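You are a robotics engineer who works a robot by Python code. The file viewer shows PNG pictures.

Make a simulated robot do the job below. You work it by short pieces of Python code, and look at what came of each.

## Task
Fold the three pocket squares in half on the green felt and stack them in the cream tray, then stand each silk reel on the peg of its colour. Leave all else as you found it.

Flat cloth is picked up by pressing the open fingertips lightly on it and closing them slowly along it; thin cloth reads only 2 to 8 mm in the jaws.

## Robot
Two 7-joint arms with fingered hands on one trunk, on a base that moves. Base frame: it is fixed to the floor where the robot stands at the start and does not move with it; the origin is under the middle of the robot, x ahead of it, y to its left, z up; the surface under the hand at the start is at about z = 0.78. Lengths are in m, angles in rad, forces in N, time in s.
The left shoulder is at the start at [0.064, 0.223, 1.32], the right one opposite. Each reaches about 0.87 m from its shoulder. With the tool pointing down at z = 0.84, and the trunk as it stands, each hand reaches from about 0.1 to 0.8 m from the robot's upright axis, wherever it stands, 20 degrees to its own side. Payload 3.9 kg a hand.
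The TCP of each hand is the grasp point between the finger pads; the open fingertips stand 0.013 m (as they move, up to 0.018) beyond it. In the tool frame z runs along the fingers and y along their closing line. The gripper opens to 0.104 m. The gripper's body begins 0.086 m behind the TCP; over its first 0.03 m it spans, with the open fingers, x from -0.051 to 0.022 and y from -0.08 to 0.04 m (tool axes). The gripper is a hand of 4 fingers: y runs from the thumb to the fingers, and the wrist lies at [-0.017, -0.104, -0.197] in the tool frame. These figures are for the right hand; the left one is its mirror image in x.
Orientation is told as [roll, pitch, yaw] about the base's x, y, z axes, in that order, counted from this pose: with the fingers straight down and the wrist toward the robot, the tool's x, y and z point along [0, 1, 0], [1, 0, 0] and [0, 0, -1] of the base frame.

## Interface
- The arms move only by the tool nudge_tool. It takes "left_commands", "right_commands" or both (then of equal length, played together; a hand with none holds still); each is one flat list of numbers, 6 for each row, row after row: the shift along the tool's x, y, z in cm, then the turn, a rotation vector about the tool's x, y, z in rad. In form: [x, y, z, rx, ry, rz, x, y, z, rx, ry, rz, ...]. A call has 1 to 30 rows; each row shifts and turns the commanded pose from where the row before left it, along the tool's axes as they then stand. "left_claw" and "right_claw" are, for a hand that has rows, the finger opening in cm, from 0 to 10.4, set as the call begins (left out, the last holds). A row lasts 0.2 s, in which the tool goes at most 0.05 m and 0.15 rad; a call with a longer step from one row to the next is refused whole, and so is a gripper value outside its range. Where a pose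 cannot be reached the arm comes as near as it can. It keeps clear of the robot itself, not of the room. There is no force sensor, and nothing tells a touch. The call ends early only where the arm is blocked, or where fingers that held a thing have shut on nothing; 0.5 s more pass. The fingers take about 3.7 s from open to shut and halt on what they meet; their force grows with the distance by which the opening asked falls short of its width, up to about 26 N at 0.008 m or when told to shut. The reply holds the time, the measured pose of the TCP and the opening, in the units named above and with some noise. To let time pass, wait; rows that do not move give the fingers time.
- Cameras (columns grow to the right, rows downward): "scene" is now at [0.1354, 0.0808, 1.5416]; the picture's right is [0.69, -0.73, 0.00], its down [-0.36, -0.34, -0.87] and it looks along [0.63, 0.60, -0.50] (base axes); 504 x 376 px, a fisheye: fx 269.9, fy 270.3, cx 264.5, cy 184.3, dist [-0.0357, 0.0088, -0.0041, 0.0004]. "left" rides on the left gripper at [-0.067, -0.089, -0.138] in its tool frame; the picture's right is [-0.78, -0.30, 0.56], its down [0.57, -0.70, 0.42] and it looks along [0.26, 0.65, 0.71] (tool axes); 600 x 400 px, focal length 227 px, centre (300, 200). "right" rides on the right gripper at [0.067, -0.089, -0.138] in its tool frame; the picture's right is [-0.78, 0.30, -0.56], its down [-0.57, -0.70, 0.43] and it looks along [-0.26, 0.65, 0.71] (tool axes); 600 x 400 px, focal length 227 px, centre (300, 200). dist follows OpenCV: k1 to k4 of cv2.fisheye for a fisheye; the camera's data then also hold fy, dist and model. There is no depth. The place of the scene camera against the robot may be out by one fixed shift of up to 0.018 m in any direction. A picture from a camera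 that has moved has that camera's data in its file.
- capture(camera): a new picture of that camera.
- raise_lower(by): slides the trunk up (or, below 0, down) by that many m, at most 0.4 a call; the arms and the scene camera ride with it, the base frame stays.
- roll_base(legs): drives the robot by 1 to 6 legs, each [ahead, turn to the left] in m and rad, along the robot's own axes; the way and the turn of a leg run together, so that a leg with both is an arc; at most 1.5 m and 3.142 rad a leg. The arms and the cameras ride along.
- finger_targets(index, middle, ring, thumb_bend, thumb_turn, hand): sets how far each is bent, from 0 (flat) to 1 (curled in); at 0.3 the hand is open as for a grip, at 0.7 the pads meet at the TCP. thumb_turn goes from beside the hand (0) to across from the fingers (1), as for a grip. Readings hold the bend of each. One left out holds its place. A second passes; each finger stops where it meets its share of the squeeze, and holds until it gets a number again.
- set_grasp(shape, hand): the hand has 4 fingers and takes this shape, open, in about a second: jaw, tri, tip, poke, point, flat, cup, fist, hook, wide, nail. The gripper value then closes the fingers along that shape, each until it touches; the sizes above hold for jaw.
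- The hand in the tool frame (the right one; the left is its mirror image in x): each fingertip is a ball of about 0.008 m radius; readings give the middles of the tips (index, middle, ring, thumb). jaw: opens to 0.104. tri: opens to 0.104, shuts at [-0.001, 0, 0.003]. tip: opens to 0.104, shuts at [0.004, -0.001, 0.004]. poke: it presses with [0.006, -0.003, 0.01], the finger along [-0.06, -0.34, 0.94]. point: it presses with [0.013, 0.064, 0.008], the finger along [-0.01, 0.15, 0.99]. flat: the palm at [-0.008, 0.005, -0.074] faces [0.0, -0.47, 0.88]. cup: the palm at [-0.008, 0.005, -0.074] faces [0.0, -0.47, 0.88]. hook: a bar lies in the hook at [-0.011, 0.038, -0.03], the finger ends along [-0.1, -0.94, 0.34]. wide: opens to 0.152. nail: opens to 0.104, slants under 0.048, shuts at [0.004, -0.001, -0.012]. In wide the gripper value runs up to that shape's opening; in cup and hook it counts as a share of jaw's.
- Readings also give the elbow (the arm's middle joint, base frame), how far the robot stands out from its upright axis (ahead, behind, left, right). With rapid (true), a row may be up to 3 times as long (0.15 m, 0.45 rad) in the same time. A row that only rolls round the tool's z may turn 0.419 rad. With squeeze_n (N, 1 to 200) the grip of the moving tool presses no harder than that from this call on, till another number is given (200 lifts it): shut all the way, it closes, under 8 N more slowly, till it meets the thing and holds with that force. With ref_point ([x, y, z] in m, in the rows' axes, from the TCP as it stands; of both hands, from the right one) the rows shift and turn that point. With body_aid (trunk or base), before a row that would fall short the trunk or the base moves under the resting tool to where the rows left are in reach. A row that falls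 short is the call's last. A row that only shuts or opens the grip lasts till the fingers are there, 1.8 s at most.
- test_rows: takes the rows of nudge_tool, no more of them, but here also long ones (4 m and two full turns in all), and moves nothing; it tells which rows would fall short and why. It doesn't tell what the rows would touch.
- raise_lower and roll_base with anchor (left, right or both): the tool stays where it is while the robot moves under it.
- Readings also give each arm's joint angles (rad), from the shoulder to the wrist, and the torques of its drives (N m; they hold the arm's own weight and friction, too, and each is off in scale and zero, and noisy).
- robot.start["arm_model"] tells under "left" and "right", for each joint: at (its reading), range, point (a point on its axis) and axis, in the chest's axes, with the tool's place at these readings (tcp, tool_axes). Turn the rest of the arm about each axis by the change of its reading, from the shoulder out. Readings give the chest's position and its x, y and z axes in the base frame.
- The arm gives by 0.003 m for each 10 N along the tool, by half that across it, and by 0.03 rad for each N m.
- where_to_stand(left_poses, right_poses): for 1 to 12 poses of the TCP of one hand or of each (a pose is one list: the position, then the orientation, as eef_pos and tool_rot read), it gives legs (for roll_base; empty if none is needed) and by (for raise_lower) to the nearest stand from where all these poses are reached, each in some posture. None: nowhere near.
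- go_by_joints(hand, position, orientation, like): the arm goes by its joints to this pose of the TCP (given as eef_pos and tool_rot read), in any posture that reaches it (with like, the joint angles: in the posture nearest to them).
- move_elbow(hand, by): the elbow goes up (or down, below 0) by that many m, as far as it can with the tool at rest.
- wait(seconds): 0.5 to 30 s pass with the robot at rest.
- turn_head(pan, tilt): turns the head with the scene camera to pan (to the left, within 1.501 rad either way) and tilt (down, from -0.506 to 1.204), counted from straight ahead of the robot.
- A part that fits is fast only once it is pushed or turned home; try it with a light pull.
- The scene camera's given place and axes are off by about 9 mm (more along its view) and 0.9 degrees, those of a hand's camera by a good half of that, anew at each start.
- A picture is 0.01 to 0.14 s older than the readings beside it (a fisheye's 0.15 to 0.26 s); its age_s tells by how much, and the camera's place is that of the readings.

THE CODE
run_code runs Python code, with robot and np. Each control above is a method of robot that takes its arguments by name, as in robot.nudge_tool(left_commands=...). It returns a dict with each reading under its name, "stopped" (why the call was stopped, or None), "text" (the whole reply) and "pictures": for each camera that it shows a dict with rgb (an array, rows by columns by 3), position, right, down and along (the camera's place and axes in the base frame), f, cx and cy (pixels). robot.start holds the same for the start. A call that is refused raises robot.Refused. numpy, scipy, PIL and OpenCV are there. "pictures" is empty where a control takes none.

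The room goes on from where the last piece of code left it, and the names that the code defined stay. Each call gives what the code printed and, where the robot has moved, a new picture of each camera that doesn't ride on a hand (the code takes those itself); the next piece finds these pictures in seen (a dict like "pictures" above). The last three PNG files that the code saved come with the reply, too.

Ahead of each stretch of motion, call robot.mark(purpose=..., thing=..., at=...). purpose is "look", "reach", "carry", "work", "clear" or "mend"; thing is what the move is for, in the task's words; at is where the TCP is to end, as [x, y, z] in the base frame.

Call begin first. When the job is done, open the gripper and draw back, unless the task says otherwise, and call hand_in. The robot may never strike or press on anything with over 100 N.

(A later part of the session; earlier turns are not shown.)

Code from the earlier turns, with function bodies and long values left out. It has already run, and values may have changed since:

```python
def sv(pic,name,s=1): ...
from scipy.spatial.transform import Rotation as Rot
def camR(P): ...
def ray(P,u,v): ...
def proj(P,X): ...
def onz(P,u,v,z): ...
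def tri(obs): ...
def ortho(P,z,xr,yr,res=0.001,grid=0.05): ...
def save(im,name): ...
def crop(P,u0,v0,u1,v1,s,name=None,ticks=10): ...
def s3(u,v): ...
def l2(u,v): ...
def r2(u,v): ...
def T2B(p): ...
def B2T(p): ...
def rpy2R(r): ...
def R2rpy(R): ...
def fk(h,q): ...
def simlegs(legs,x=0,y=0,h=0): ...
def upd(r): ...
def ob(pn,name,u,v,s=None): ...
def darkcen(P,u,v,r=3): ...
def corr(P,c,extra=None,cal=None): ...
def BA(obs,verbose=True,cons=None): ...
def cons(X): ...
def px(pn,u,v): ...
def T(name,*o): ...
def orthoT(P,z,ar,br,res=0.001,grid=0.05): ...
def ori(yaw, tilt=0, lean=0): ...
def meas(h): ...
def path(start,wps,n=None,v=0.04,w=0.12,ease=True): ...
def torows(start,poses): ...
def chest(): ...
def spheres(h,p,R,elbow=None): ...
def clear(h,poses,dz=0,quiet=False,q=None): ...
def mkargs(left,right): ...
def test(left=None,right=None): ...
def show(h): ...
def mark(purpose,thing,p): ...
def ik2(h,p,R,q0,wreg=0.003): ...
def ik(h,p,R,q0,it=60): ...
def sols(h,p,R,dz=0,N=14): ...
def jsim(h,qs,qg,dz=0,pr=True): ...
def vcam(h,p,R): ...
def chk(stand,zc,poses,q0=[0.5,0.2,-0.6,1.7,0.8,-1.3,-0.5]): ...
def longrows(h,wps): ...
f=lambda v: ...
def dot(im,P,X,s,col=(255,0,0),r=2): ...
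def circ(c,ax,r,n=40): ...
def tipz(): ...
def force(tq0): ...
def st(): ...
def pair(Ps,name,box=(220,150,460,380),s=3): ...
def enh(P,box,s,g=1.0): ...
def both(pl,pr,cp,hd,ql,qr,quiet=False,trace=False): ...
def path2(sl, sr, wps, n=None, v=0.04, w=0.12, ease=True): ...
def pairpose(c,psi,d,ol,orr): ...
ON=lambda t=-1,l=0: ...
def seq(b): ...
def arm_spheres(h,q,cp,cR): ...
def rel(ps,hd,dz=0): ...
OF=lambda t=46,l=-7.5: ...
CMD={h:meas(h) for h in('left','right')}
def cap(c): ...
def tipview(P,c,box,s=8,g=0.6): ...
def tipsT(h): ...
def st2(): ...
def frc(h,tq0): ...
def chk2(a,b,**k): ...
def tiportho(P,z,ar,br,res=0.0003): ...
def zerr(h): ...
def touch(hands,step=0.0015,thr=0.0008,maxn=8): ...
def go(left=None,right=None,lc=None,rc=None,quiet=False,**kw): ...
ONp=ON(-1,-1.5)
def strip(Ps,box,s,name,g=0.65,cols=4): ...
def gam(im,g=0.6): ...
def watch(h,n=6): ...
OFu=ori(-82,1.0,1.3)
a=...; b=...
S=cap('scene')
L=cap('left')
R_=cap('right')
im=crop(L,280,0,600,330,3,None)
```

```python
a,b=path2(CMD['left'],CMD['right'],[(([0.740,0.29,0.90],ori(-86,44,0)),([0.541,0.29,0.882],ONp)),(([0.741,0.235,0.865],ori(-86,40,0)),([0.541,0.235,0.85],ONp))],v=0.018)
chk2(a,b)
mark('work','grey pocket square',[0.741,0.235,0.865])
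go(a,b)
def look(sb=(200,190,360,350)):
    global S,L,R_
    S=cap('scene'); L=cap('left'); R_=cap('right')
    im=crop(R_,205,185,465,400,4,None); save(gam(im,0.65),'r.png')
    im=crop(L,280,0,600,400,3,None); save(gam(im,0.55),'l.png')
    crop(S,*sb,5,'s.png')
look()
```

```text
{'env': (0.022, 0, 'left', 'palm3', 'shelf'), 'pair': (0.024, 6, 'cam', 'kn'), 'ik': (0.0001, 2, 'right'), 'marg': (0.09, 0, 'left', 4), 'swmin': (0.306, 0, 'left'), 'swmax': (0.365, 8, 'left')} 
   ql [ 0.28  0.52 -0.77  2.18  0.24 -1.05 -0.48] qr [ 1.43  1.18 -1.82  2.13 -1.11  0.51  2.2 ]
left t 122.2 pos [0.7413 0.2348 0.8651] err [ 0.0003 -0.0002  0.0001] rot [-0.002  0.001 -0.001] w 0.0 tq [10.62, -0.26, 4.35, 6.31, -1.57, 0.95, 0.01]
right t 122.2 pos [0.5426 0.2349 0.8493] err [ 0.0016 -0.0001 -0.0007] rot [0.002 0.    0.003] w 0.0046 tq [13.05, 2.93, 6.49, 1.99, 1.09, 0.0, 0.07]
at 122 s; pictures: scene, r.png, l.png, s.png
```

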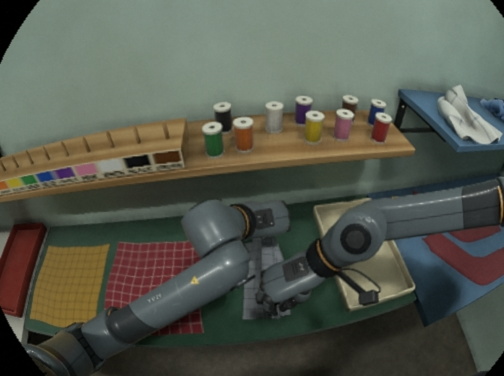

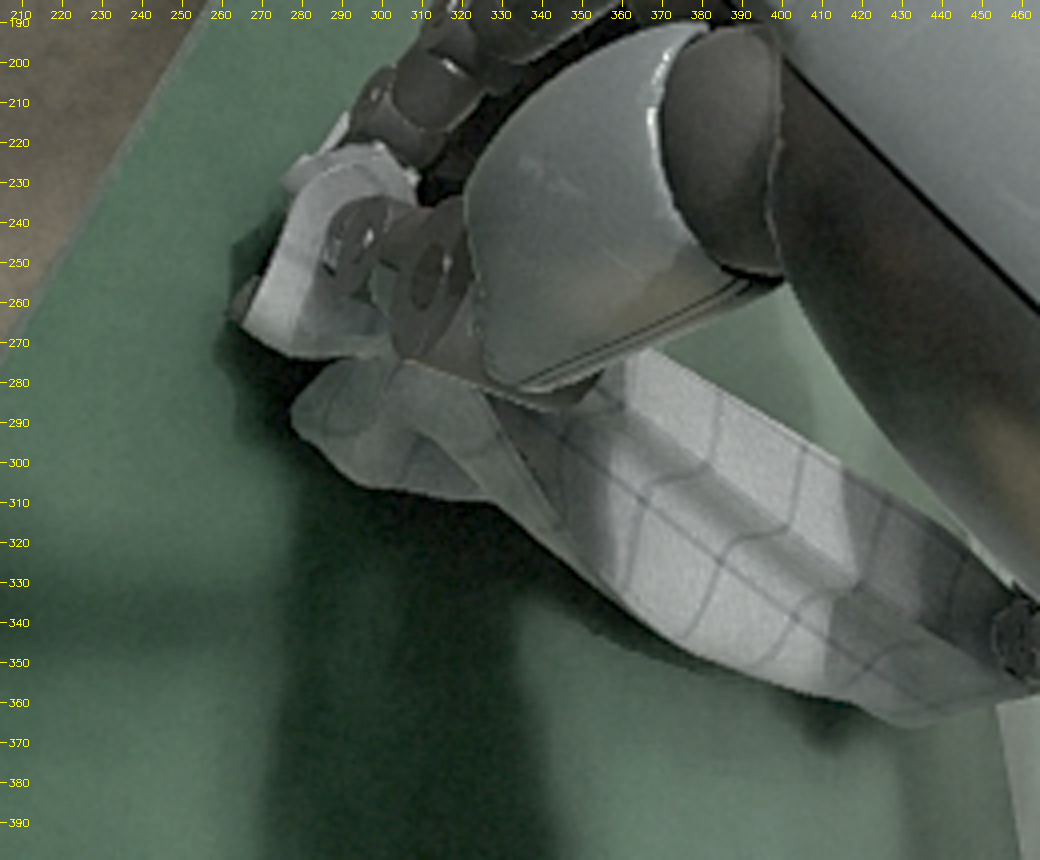

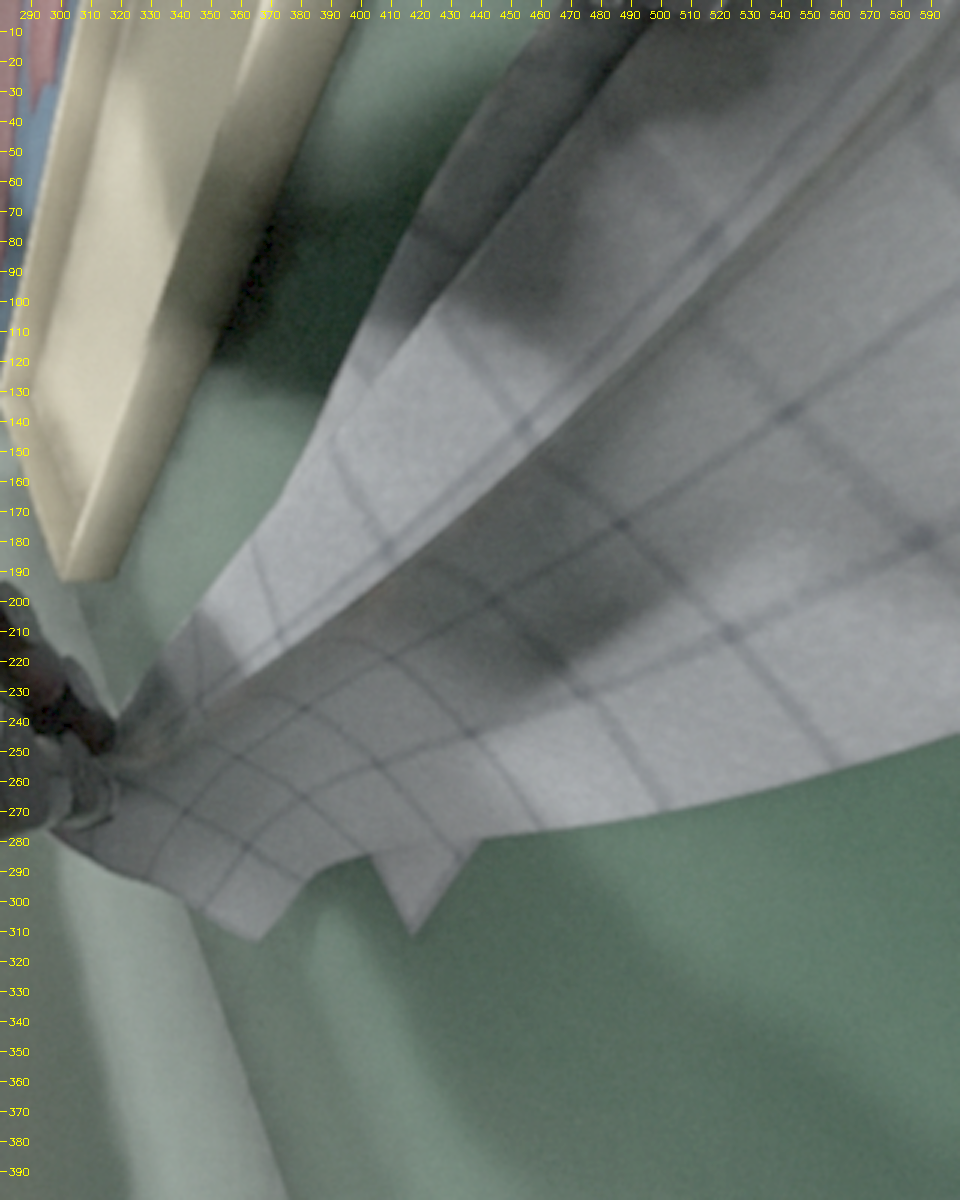

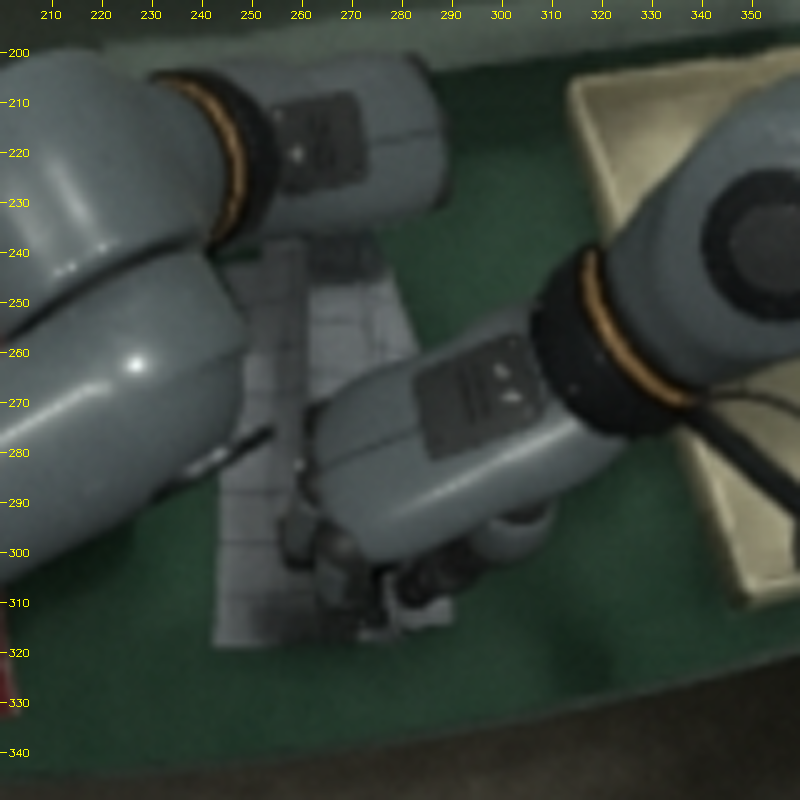

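```python
print('lower far corner',B2T(onz(L,418,311,0.78)).round(3),B2T(onz(L,440,279,0.78)).round(3))
print('upper far corner',[B2T(onz(L,366,313,z)).round(3) for z in(0.78,0.80,0.81,0.82)])
print('upper edge',[B2T(onz(L,u,v,0.782)).round(3) for u,v in((500,270),(560,255),(599,243))])
Sc=corr(S,'S')
print('near upper corner',B2T(onz(Sc,242.5,318.5,0.78)).round(3), 'flap',[B2T(onz(Sc,290,314,z)).round(3) for z in (0.8,0.82,0.84)])
print('tri flap',B2T(tri([(Sc,290,314),(R_,266,264)])[0]) if isinstance(tri([(Sc,290,314),(R_,266,264)]),tuple) else B2T(tri([(Sc,290,314),(R_,266,264)])))
im=crop(R_,250,200,360,320,9,None); save(gam(im,0.65),'r.png')
```

```text
lower far corner [0.753 0.293 0.78 ] [0.719 0.283 0.78 ]
upper far corner [array([0.822, 0.273, 0.78 ]), array([0.791, 0.279, 0.8  ]), array([0.775, 0.283, 0.81 ]), array([0.759, 0.286, 0.82 ])]
upper edge [array([0.68 , 0.295, 0.782]), array([0.655, 0.301, 0.782]), array([0.642, 0.303, 0.782])]
near upper corner [0.557 0.312 0.78 ] flap [array([0.546, 0.214, 0.8  ]), array([0.54 , 0.217, 0.82 ]), array([0.533, 0.22 , 0.84 ])]
tri flap [0.533  0.218  0.8268]
at 122 s; pictures: r.png
```

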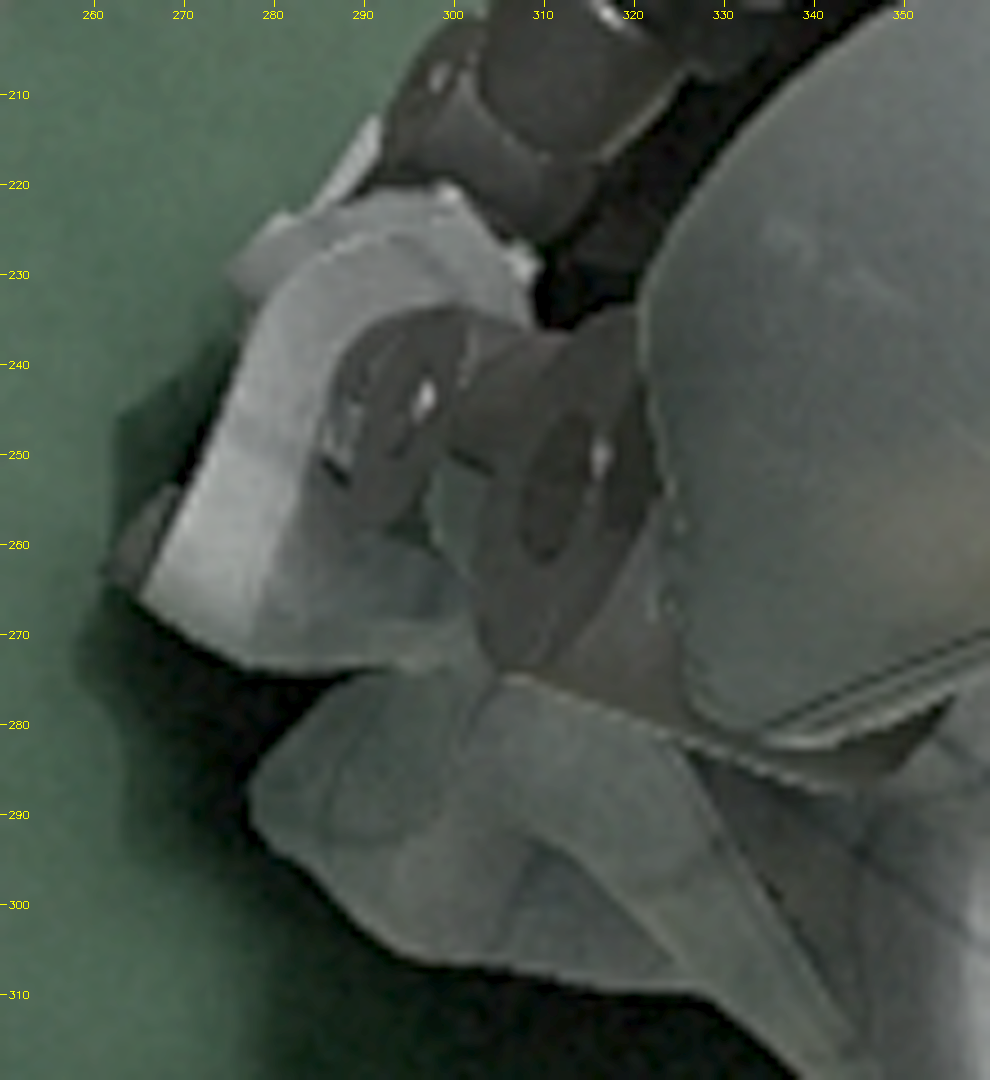

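```python
a,b=path2(CMD['left'],CMD['right'],[(([0.741,0.215,0.838],ori(-86,36,0)),([0.541,0.195,0.832],ONp)),(([0.741,0.205,0.815],ori(-86,30,0)),([0.541,0.165,0.815],ONp))],v=0.015)
chk2(a,b)
mark('work','grey pocket square',[0.741,0.205,0.815])
go(a,b); st2()
look((220,190,380,350))
```

```text
{'env': (0.04, 7, 'left', 'wrist', 'shelf'), 'pair': (0.026, 0, 'cam', 'kn'), 'ik': (0.0, 7, 'right'), 'marg': (0.34, 0, 'left', 4), 'swmin': (0.317, 0, 'right'), 'swmax': (0.413, 7, 'left')} 
   ql [ 0.35  0.44 -0.8   2.    0.36 -1.05 -0.45] qr [ 1.19  1.35 -1.73  2.1  -1.05  0.59  1.89]
left t 124.2 pos [0.7412 0.2047 0.8145] err [ 0.0002 -0.0003 -0.0005] rot [0.003 0.001 0.004] w 0.0 tq [11.96, -1.1, 4.55, 6.68, -1.47, 0.71, 0.05]
right t 124.2 pos [0.5422 0.1655 0.8136] err [ 0.0012  0.0005 -0.0014] rot [0.    0.002 0.002] w 0.0046 tq [11.4, 4.45, 6.15, 1.99, 1.0, 0.35, 0.01]
   left tips [[-0.0074, -0.0003, 0.0024], [0.0111, 0.0028, 0.005], [0.0018, -0.0115, 0.0038]] z [0.8087 0.8158 0.8282 0.8118] [0.71, 0.71, 0.72, 0.7, 1.0]
   right tips [[0.0076, 0.0134, 0.0052], [-0.0112, 0.0103, 0.0045], [0.0028, -0.0023, -0.0013]] z [0.8089 0.8091 0.8121 0.8149] [0.64, 0.68, 0.71, 0.69, 1.0]
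at 124 s; pictures: scene, r.png, l.png, s.png
```

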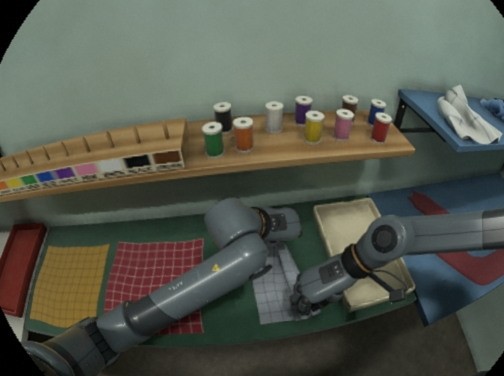

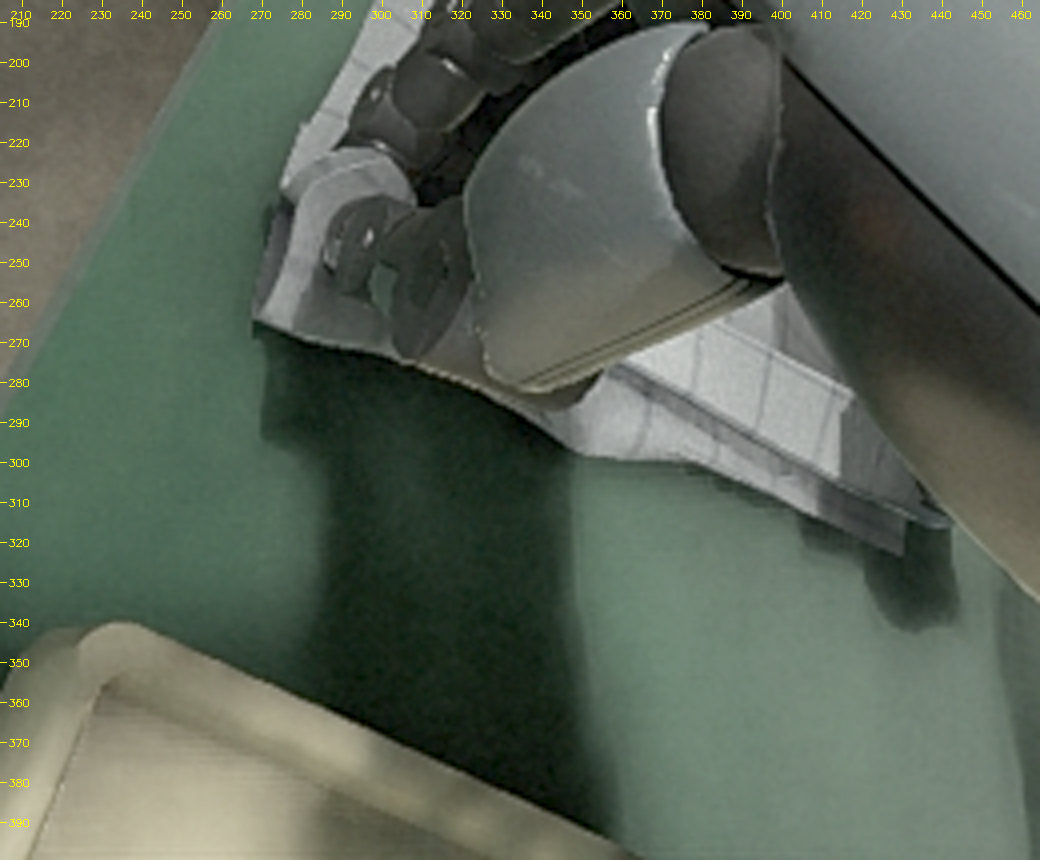

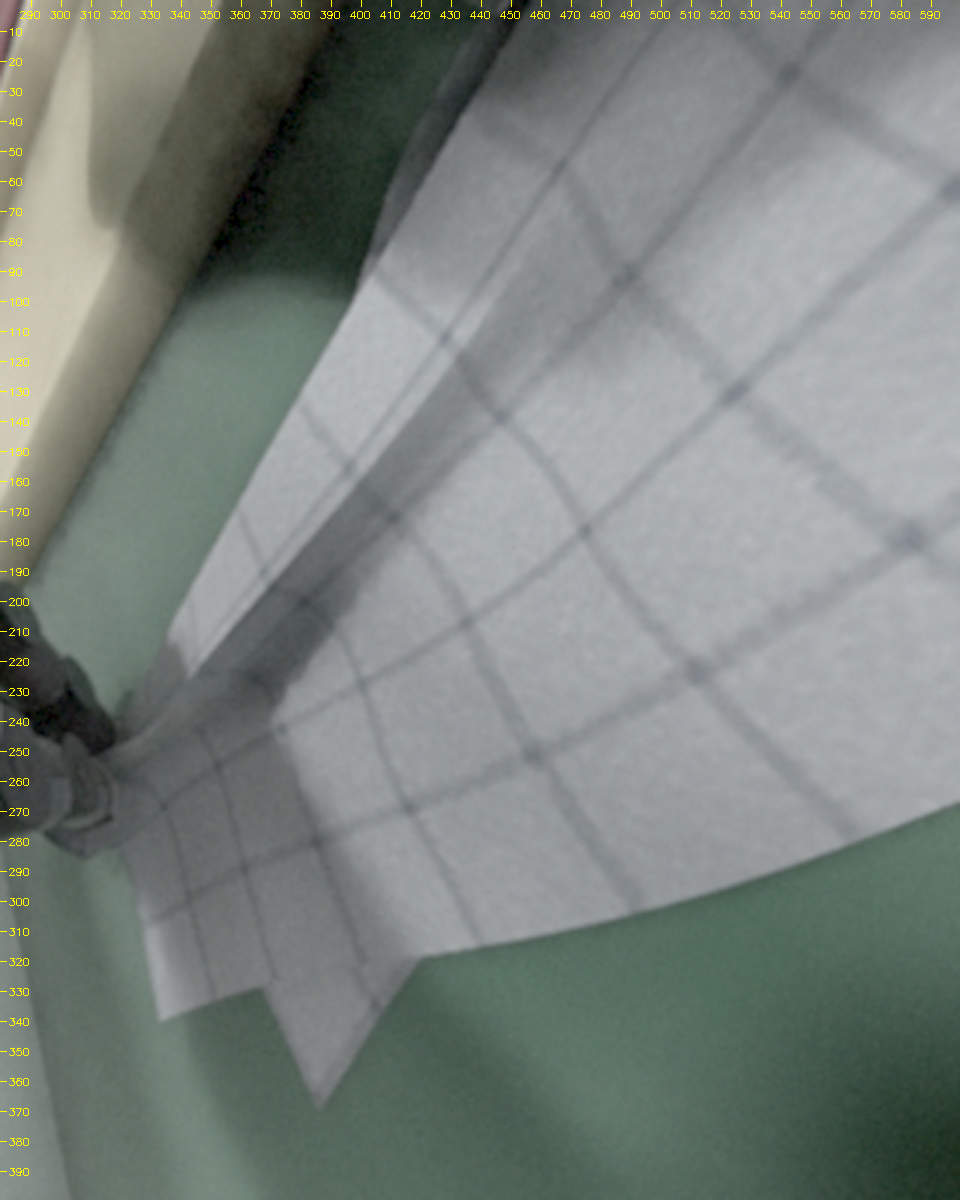

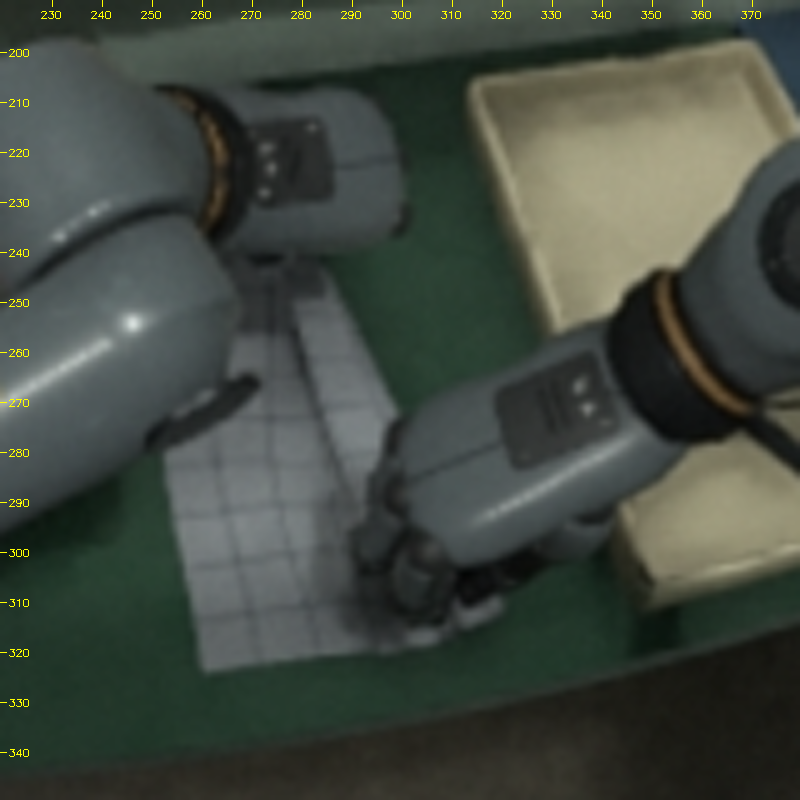

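```python
print('lower far corner',B2T(onz(L,386,369,0.78)).round(3),B2T(onz(L,419,319,0.78)).round(3),B2T(onz(L,367,329,0.78)).round(3))
print('upper far corner',[B2T(onz(L,333,340,z)).round(3) for z in(0.78,0.785,0.79)])
print('upper edge',[B2T(onz(L,u,v,0.782)).round(3) for u,v in((440,316),(495,303),(568,280),(599,267))])
Sc=corr(S,'S')
print('near upper corner',B2T(onz(Sc,260.5,324,0.78)).round(3))
print('R pts',[B2T(onz(R_,u,v,0.782)).round(3) for u,v in((281,216),(271,238),(268,266),(350,298),(430,323))])
im=crop(R_,250,150,360,290,8,None); save(gam(im,0.65),'r.png')
o=orthoT(R_,0.782,(0.48,0.82),(0.08,0.36),0.0005,0.05); save(gam(o,0.7),'o.png')
o=orthoT(L,0.782,(0.48,0.82),(0.08,0.36),0.0005,0.05); save(gam(o,0.7),'o2.png')
```

```text
lower far corner [0.74 0.29 0.78] [0.701 0.275 0.78 ] [0.743 0.267 0.78 ]
upper far corner [array([0.785, 0.263, 0.78 ]), array([0.778, 0.264, 0.785]), array([0.77 , 0.265, 0.79 ])]
upper edge [array([0.688, 0.277, 0.782]), array([0.663, 0.281, 0.782]), array([0.638, 0.282, 0.782]), array([0.63 , 0.282, 0.782])]
near upper corner [0.539 0.276 0.78 ]
R pts [array([0.526, 0.202, 0.782]), array([0.526, 0.176, 0.782]), array([0.534, 0.152, 0.782]), array([0.623, 0.166, 0.782]), array([0.747, 0.193, 0.782])]
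at 124 s; pictures: r.png, o.png, o2.png
```

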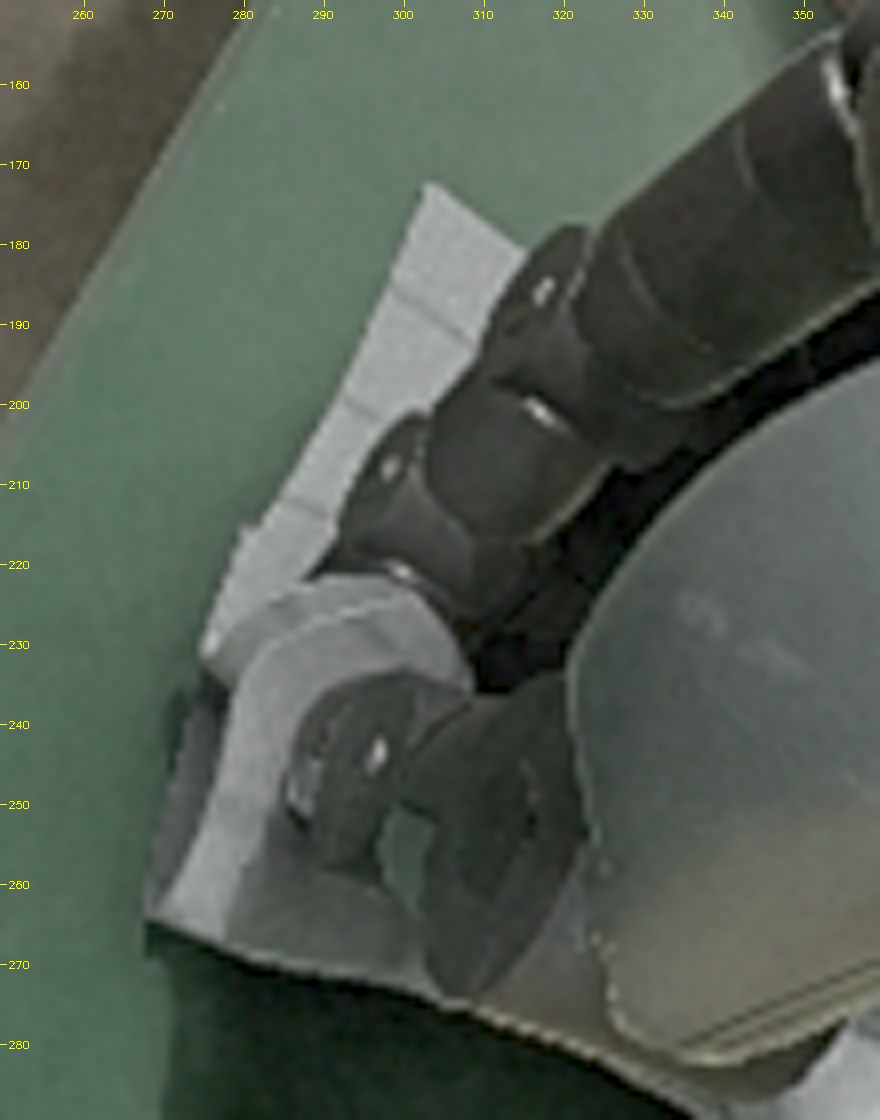

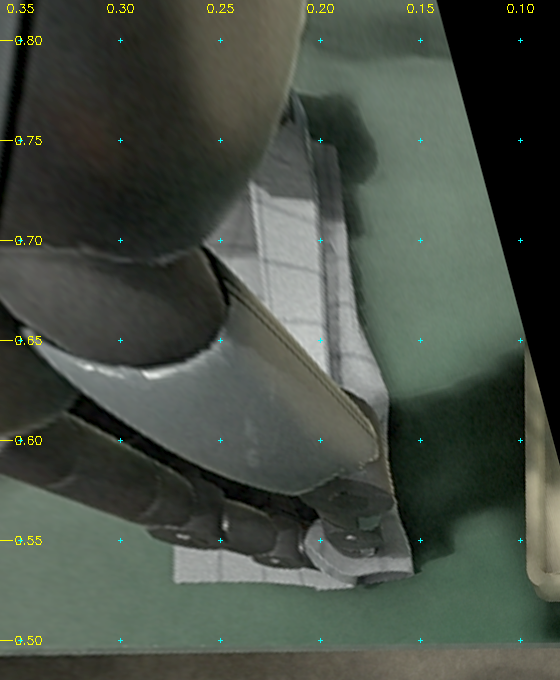

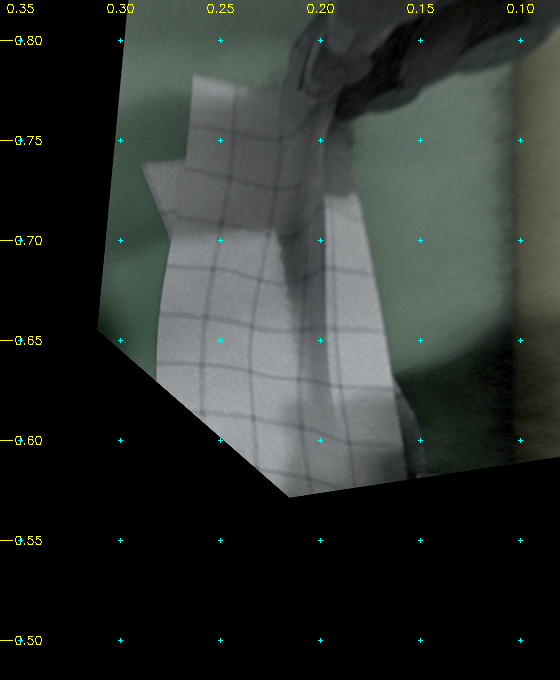

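```python
mark('clear','grey pocket square',[0.738,0.205,0.85])
a,b=path2(CMD['left'],CMD['right'],[(([0.741,0.203,0.808],ori(-86,28,0)),([0.541,0.157,0.806],ONp))],n=4)
a=a+[a[-1]]*3; b=b+[b[-1]]*3
chk2(a,b)
go(a,b,lc=3.6,rc=3.6); st2()
look((220,190,380,350))
```

```text
{'env': (0.039, 6, 'left', 'wrist', 'shelf'), 'pair': (0.068, 0, 'cam', 'kn'), 'ik': (0.0, 6, 'right'), 'marg': (0.42, 0, 'right', 4), 'swmin': (0.33, 0, 'right'), 'swmax': (0.42, 6, 'left')} 
   ql [ 0.36  0.44 -0.8   1.98  0.4  -1.06 -0.45] qr [ 1.14  1.36 -1.71  2.08 -1.05  0.59  1.86]
left t 125.7 pos [0.7421 0.2036 0.8074] err [ 0.0011  0.0006 -0.0006] rot [ 0.004 -0.001  0.003] w 0.0362 tq [11.43, -1.67, 3.65, 7.13, -1.11, 0.79, 0.13]
right t 125.7 pos [0.5418 0.1565 0.8051] err [ 0.0008 -0.0005 -0.0009] rot [0.    0.003 0.001] w 0.0372 tq [12.24, 5.05, 6.85, 1.35, 0.98, -0.12, -0.03]
   left tips [[-0.009, 0.0257, 0.0045], [0.0116, 0.0263, 0.0043], [0.0004, -0.027, 0.0036]] z [0.7999 0.8098 0.8224 0.8037] [0.56, 0.56, 0.56, 0.56, 1.0]
   right tips [[0.0095, 0.0259, 0.0035], [-0.0113, 0.0257, 0.0036], [-0.0001, -0.0271, 0.003]] z [0.8025 0.8019 0.8054 0.8014] [0.56, 0.56, 0.56, 0.56, 1.0]
at 126 s; pictures: scene, r.png, l.png, s.png
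```

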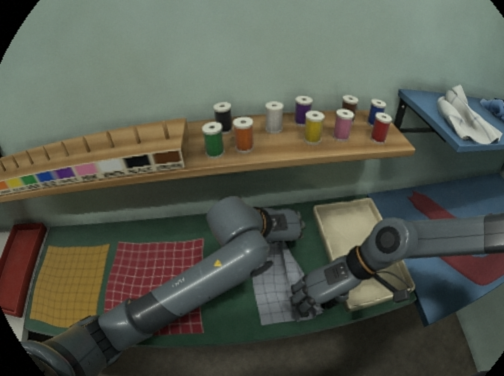

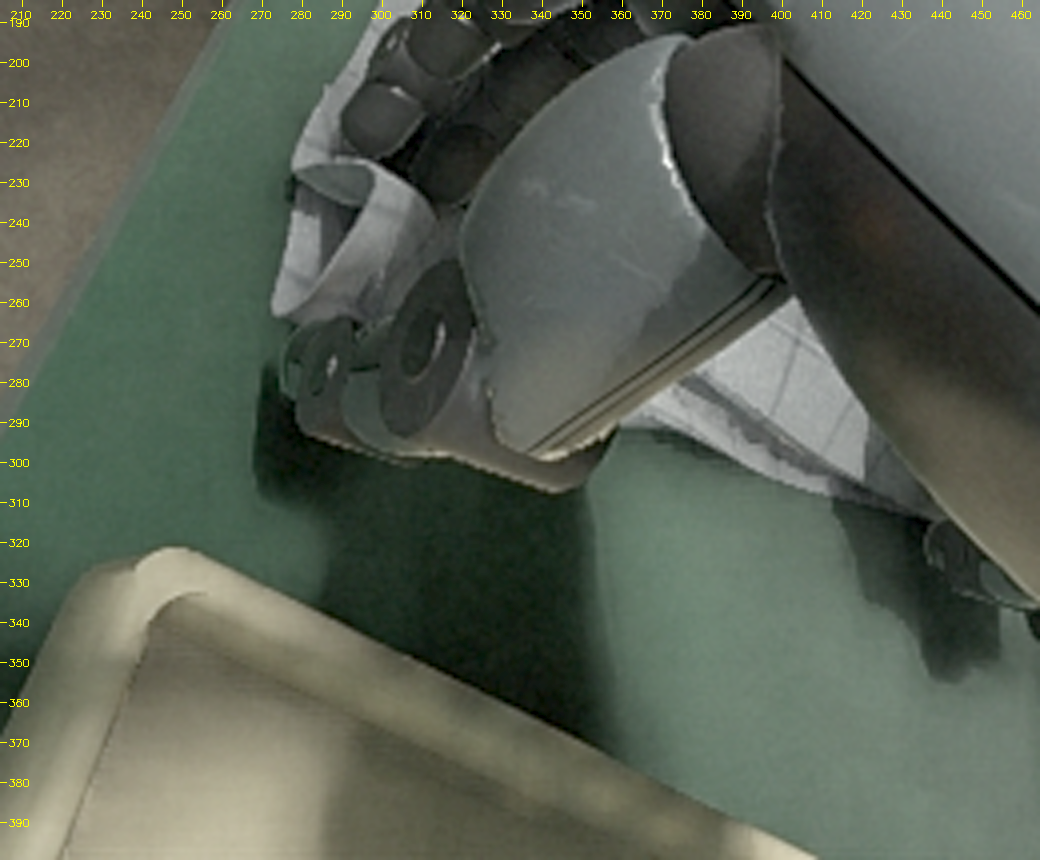

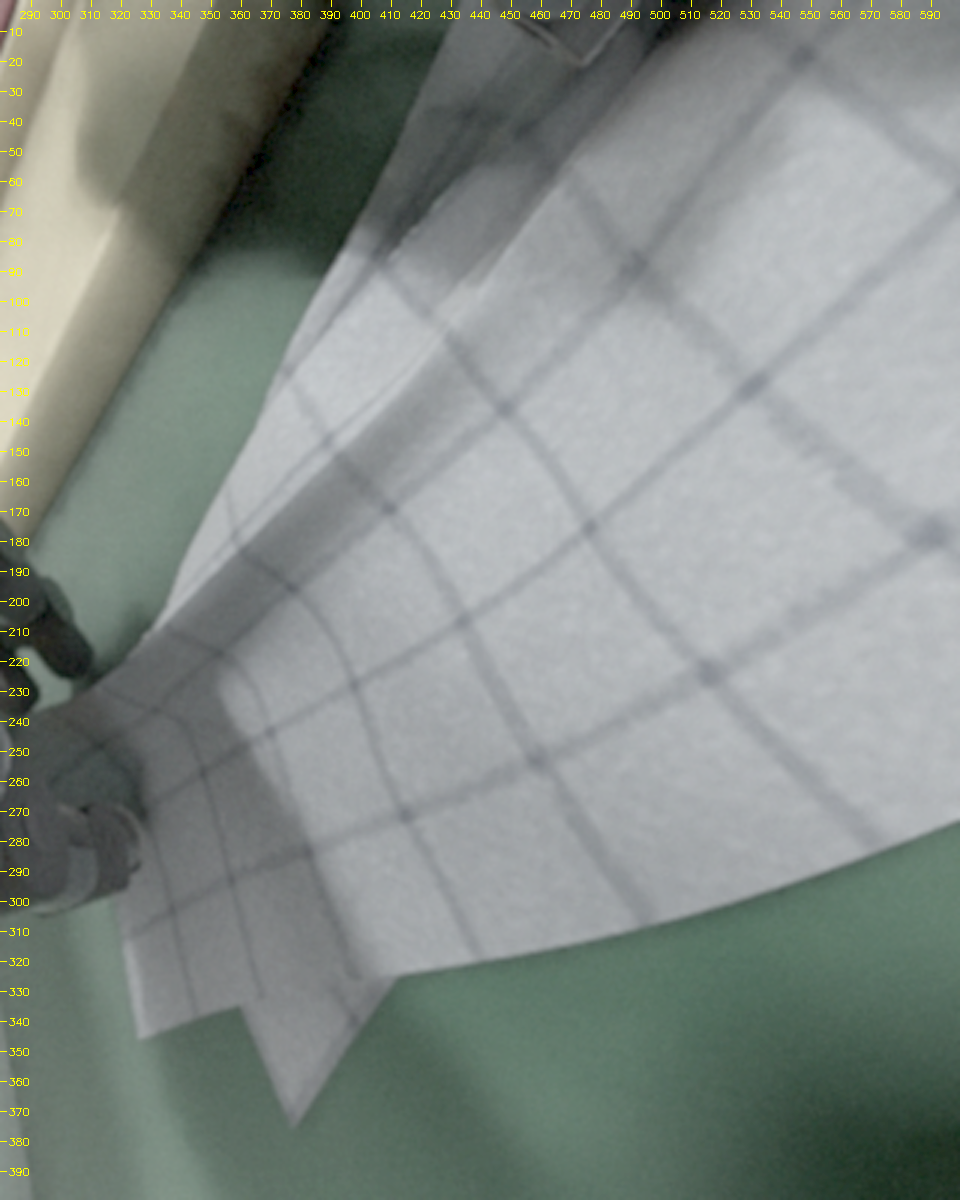

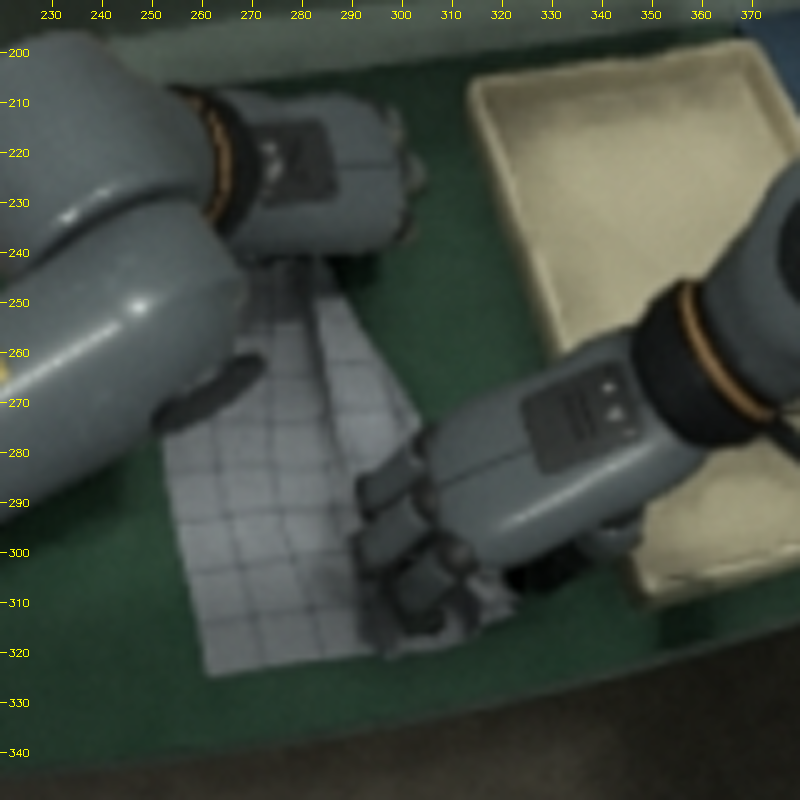

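```python
a,b=path2(CMD['left'],CMD['right'],[(([0.741,0.205,0.835],ori(-86,33,0)),([0.541,0.157,0.835],ONp)),(([0.741,0.21,0.875],ori(-86,40,0)),([0.535,0.16,0.865],ONp))],v=0.025)
chk2(a,b)
mark('clear','grey pocket square',[0.741,0.21,0.875])
go(a,b)
look((220,190,380,350))
im=crop(R_,230,200,430,400,6,None); save(gam(im,0.65),'r.png')
im=crop(L,280,60,600,360,4,None); save(gam(im,0.6),'l.png')
```

```text
{'env': (0.036, 1, 'left', 'wrist', 'shelf'), 'pair': (0.067, 3, 'palm2', 'kn'), 'ik': (0.0, 4, 'right'), 'marg': (0.32, 4, 'right', 4), 'swmin': (0.303, 4, 'right'), 'swmax': (0.415, 0, 'left')} 
   ql [ 0.35  0.48 -0.81  2.14  0.21 -1.09 -0.43] qr [ 1.23  1.47 -1.66  2.2  -1.03  0.68  1.94]
left t 127.2 pos [0.7418 0.2102 0.8749] err [ 0.0008  0.0002 -0.0001] rot [-0.001 -0.001  0.003] w 0.0362 tq [10.05, -2.07, 3.77, 6.74, -1.3, 0.74, 0.14]
right t 127.2 pos [0.5361 0.1593 0.8638] err [ 0.0011 -0.0007 -0.0012] rot [0.003 0.002 0.001] w 0.0372 tq [11.02, 3.91, 7.01, 0.54, 1.2, -0.15, -0.14]
at 127 s; pictures: scene, s.png, r.png, l.png
```

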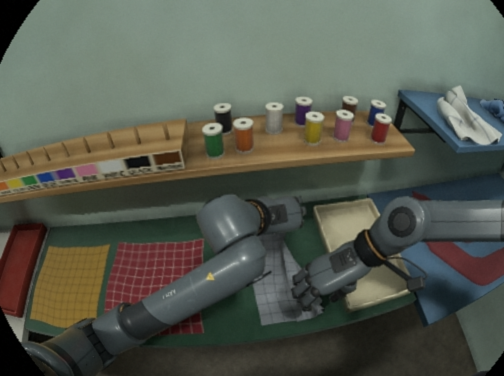

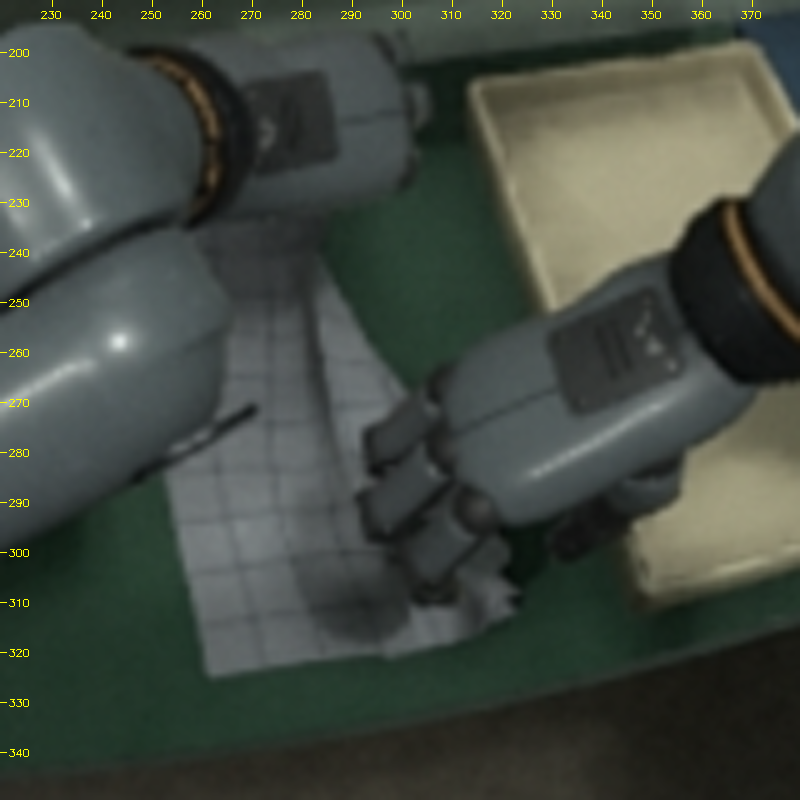

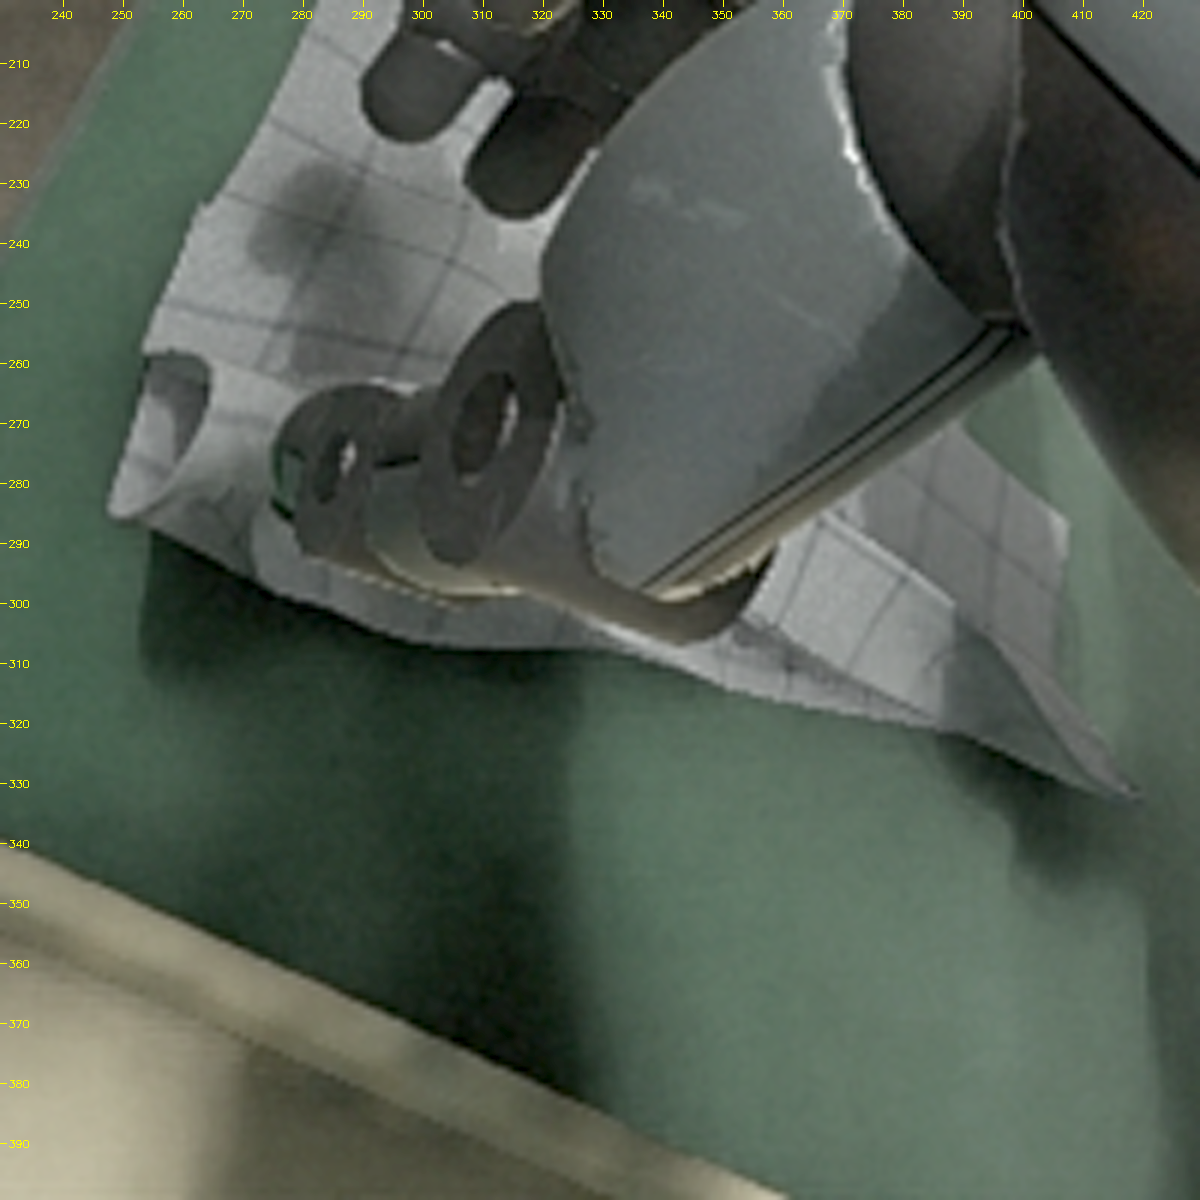

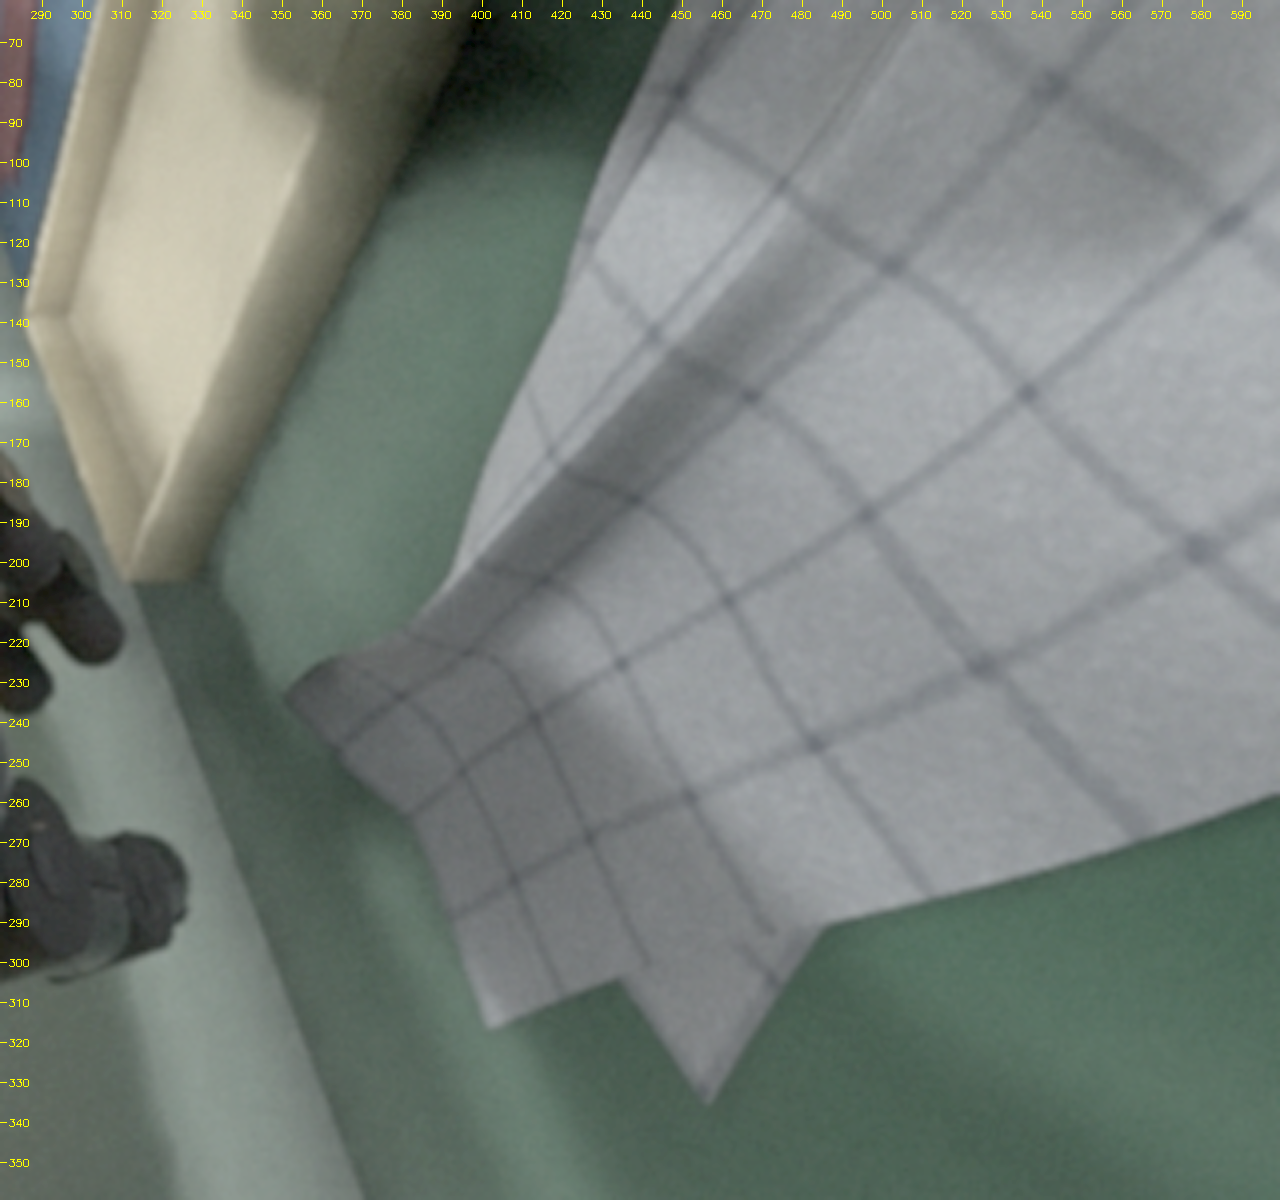

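```python
print(np.round(Rot.from_matrix(OFu@ori(-80,1.3,1.3).T).as_rotvec(degrees=True),2) if not callable(OFu) else 'callable')
for yw in (-80,-85,-90):
    a,b=path2(CMD['left'],CMD['right'],[(([0.75,0.40,0.862],ori(-86,38,0)),([0.545,0.38,0.865],ONp)),(([0.758,0.515,0.832],ori(-84,30,1)),([0.552,0.524,0.832],ONp))],v=0.045)
    a2,b2=path2(a[-1],b[-1],[(([0.760,0.515,0.808],ori(yw,14,1.3)),([0.552,0.524,0.812],ONp)),(([0.760,0.515,0.797],ori(yw,1.3,1.3)),([0.552,0.524,0.80],ONp))],v=0.02)
    print(yw,len(a),len(a2)); chk2(a,b); chk2(a+a2,b+b2)
test(a+a2,b+b2)
```

```text
[ 0.04  0.25 -2.  ]
-80 11 7
{'env': (0.02, 10, 'left', 'wrist', 'shelf'), 'pair': (0.023, 10, 'cam', 'kn'), 'ik': (0.0001, 8, 'right'), 'marg': (0.16, 5, 'left', 4), 'swmin': (0.303, 0, 'right'), 'swmax': (0.474, 10, 'right')} 
   ql [-0.21  1.18 -0.09  2.2   1.35 -0.73 -1.06] qr [ 1.91  0.11 -2.01  1.56 -0.52  0.17  2.37]
{'env': (-0.006, 17, 'left', 'housing', 'shelf'), 'pair': (0.023, 10, 'cam', 'kn'), 'ik': (0.0001, 8, 'right'), 'marg': (0.16, 5, 'left', 4), 'swmin': (0.303, 0, 'right'), 'swmax': (0.485, 17, 'right')} 
   ql [ 0.17  1.13 -0.31  1.88  1.62 -1.12 -0.9 ] qr [ 1.85  0.06 -2.07  1.54 -0.37  0.11  2.19]
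-85 11 7
{'env': (0.02, 10, 'left', 'wrist', 'shelf'), 'pair': (0.023, 10, 'cam', 'kn'), 'ik': (0.0001, 8, 'right'), 'marg': (0.16, 5, 'left', 4), 'swmin': (0.303, 0, 'right'), 'swmax': (0.474, 10, 'right')} 
   ql [-0.21  1.18 -0.09  2.2   1.35 -0.73 -1.06] qr [ 1.91  0.11 -2.01  1.56 -0.52  0.17  2.37]
{'env': (-0.009, 15, 'left', 'housing', 'shelf'), 'pair': (0.023, 10, 'cam', 'kn'), 'ik': (0.0001, 8, 'right'), 'marg': (0.16, 5, 'left', 4), 'swmin': (0.303, 0, 'right'), 'swmax': (0.485, 17, 'right')} 
   ql [ 0.21  1.13 -0.33  1.84  1.66 -1.17 -0.99] qr [ 1.85  0.06 -2.07  1.54 -0.37  0.11  2.19]
-90 11 7
{'env': (0.02, 10, 'left', 'wrist', 'shelf'), 'pair': (0.023, 10, 'cam', 'kn'), 'ik': (0.0001, 8, 'right'), 'marg': (0.16, 5, 'left', 4), 'swmin': (0.303, 0, 'right'), 'swmax': (0.474, 10, 'right')} 
   ql [-0.21  1.18 -0.09  2.2   1.35 -0.73 -1.06] qr [ 1.91  0.11 -2.01  1.56 -0.52  0.17  2.37]
{'env': (-0.013, 14, 'left', 'housing', 'shelf'), 'pair': (0.023, 10, 'cam', 'kn'), 'ik': (0.0001, 8, 'right'), 'marg': (0.16, 5, 'left', 4), 'swmin': (0.303, 0, 'right'), 'swmax': (0.485, 17, 'right')} 
   ql [ 0.26  1.12 -0.35  1.8   1.7  -1.22 -1.08] qr [ 1.85  0.06 -2.07  1.54 -0.37  0.11  2.19]
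every row is in reach
left fingertips at the last pose, as now bent (base frame): [[0.604, 0.663, 0.794], [0.624, 0.668, 0.794], [0.644, 0.674, 0.798], [0.6, 0.717, 0.794]]
right fingertips at the last pose, as now bent (base frame): [[0.387, 0.669, 0.796], [0.407, 0.674, 0.795], [0.427, 0.68, 0.799], [0.409, 0.62, 0.795]]
at 127 s; pictures: scene
```

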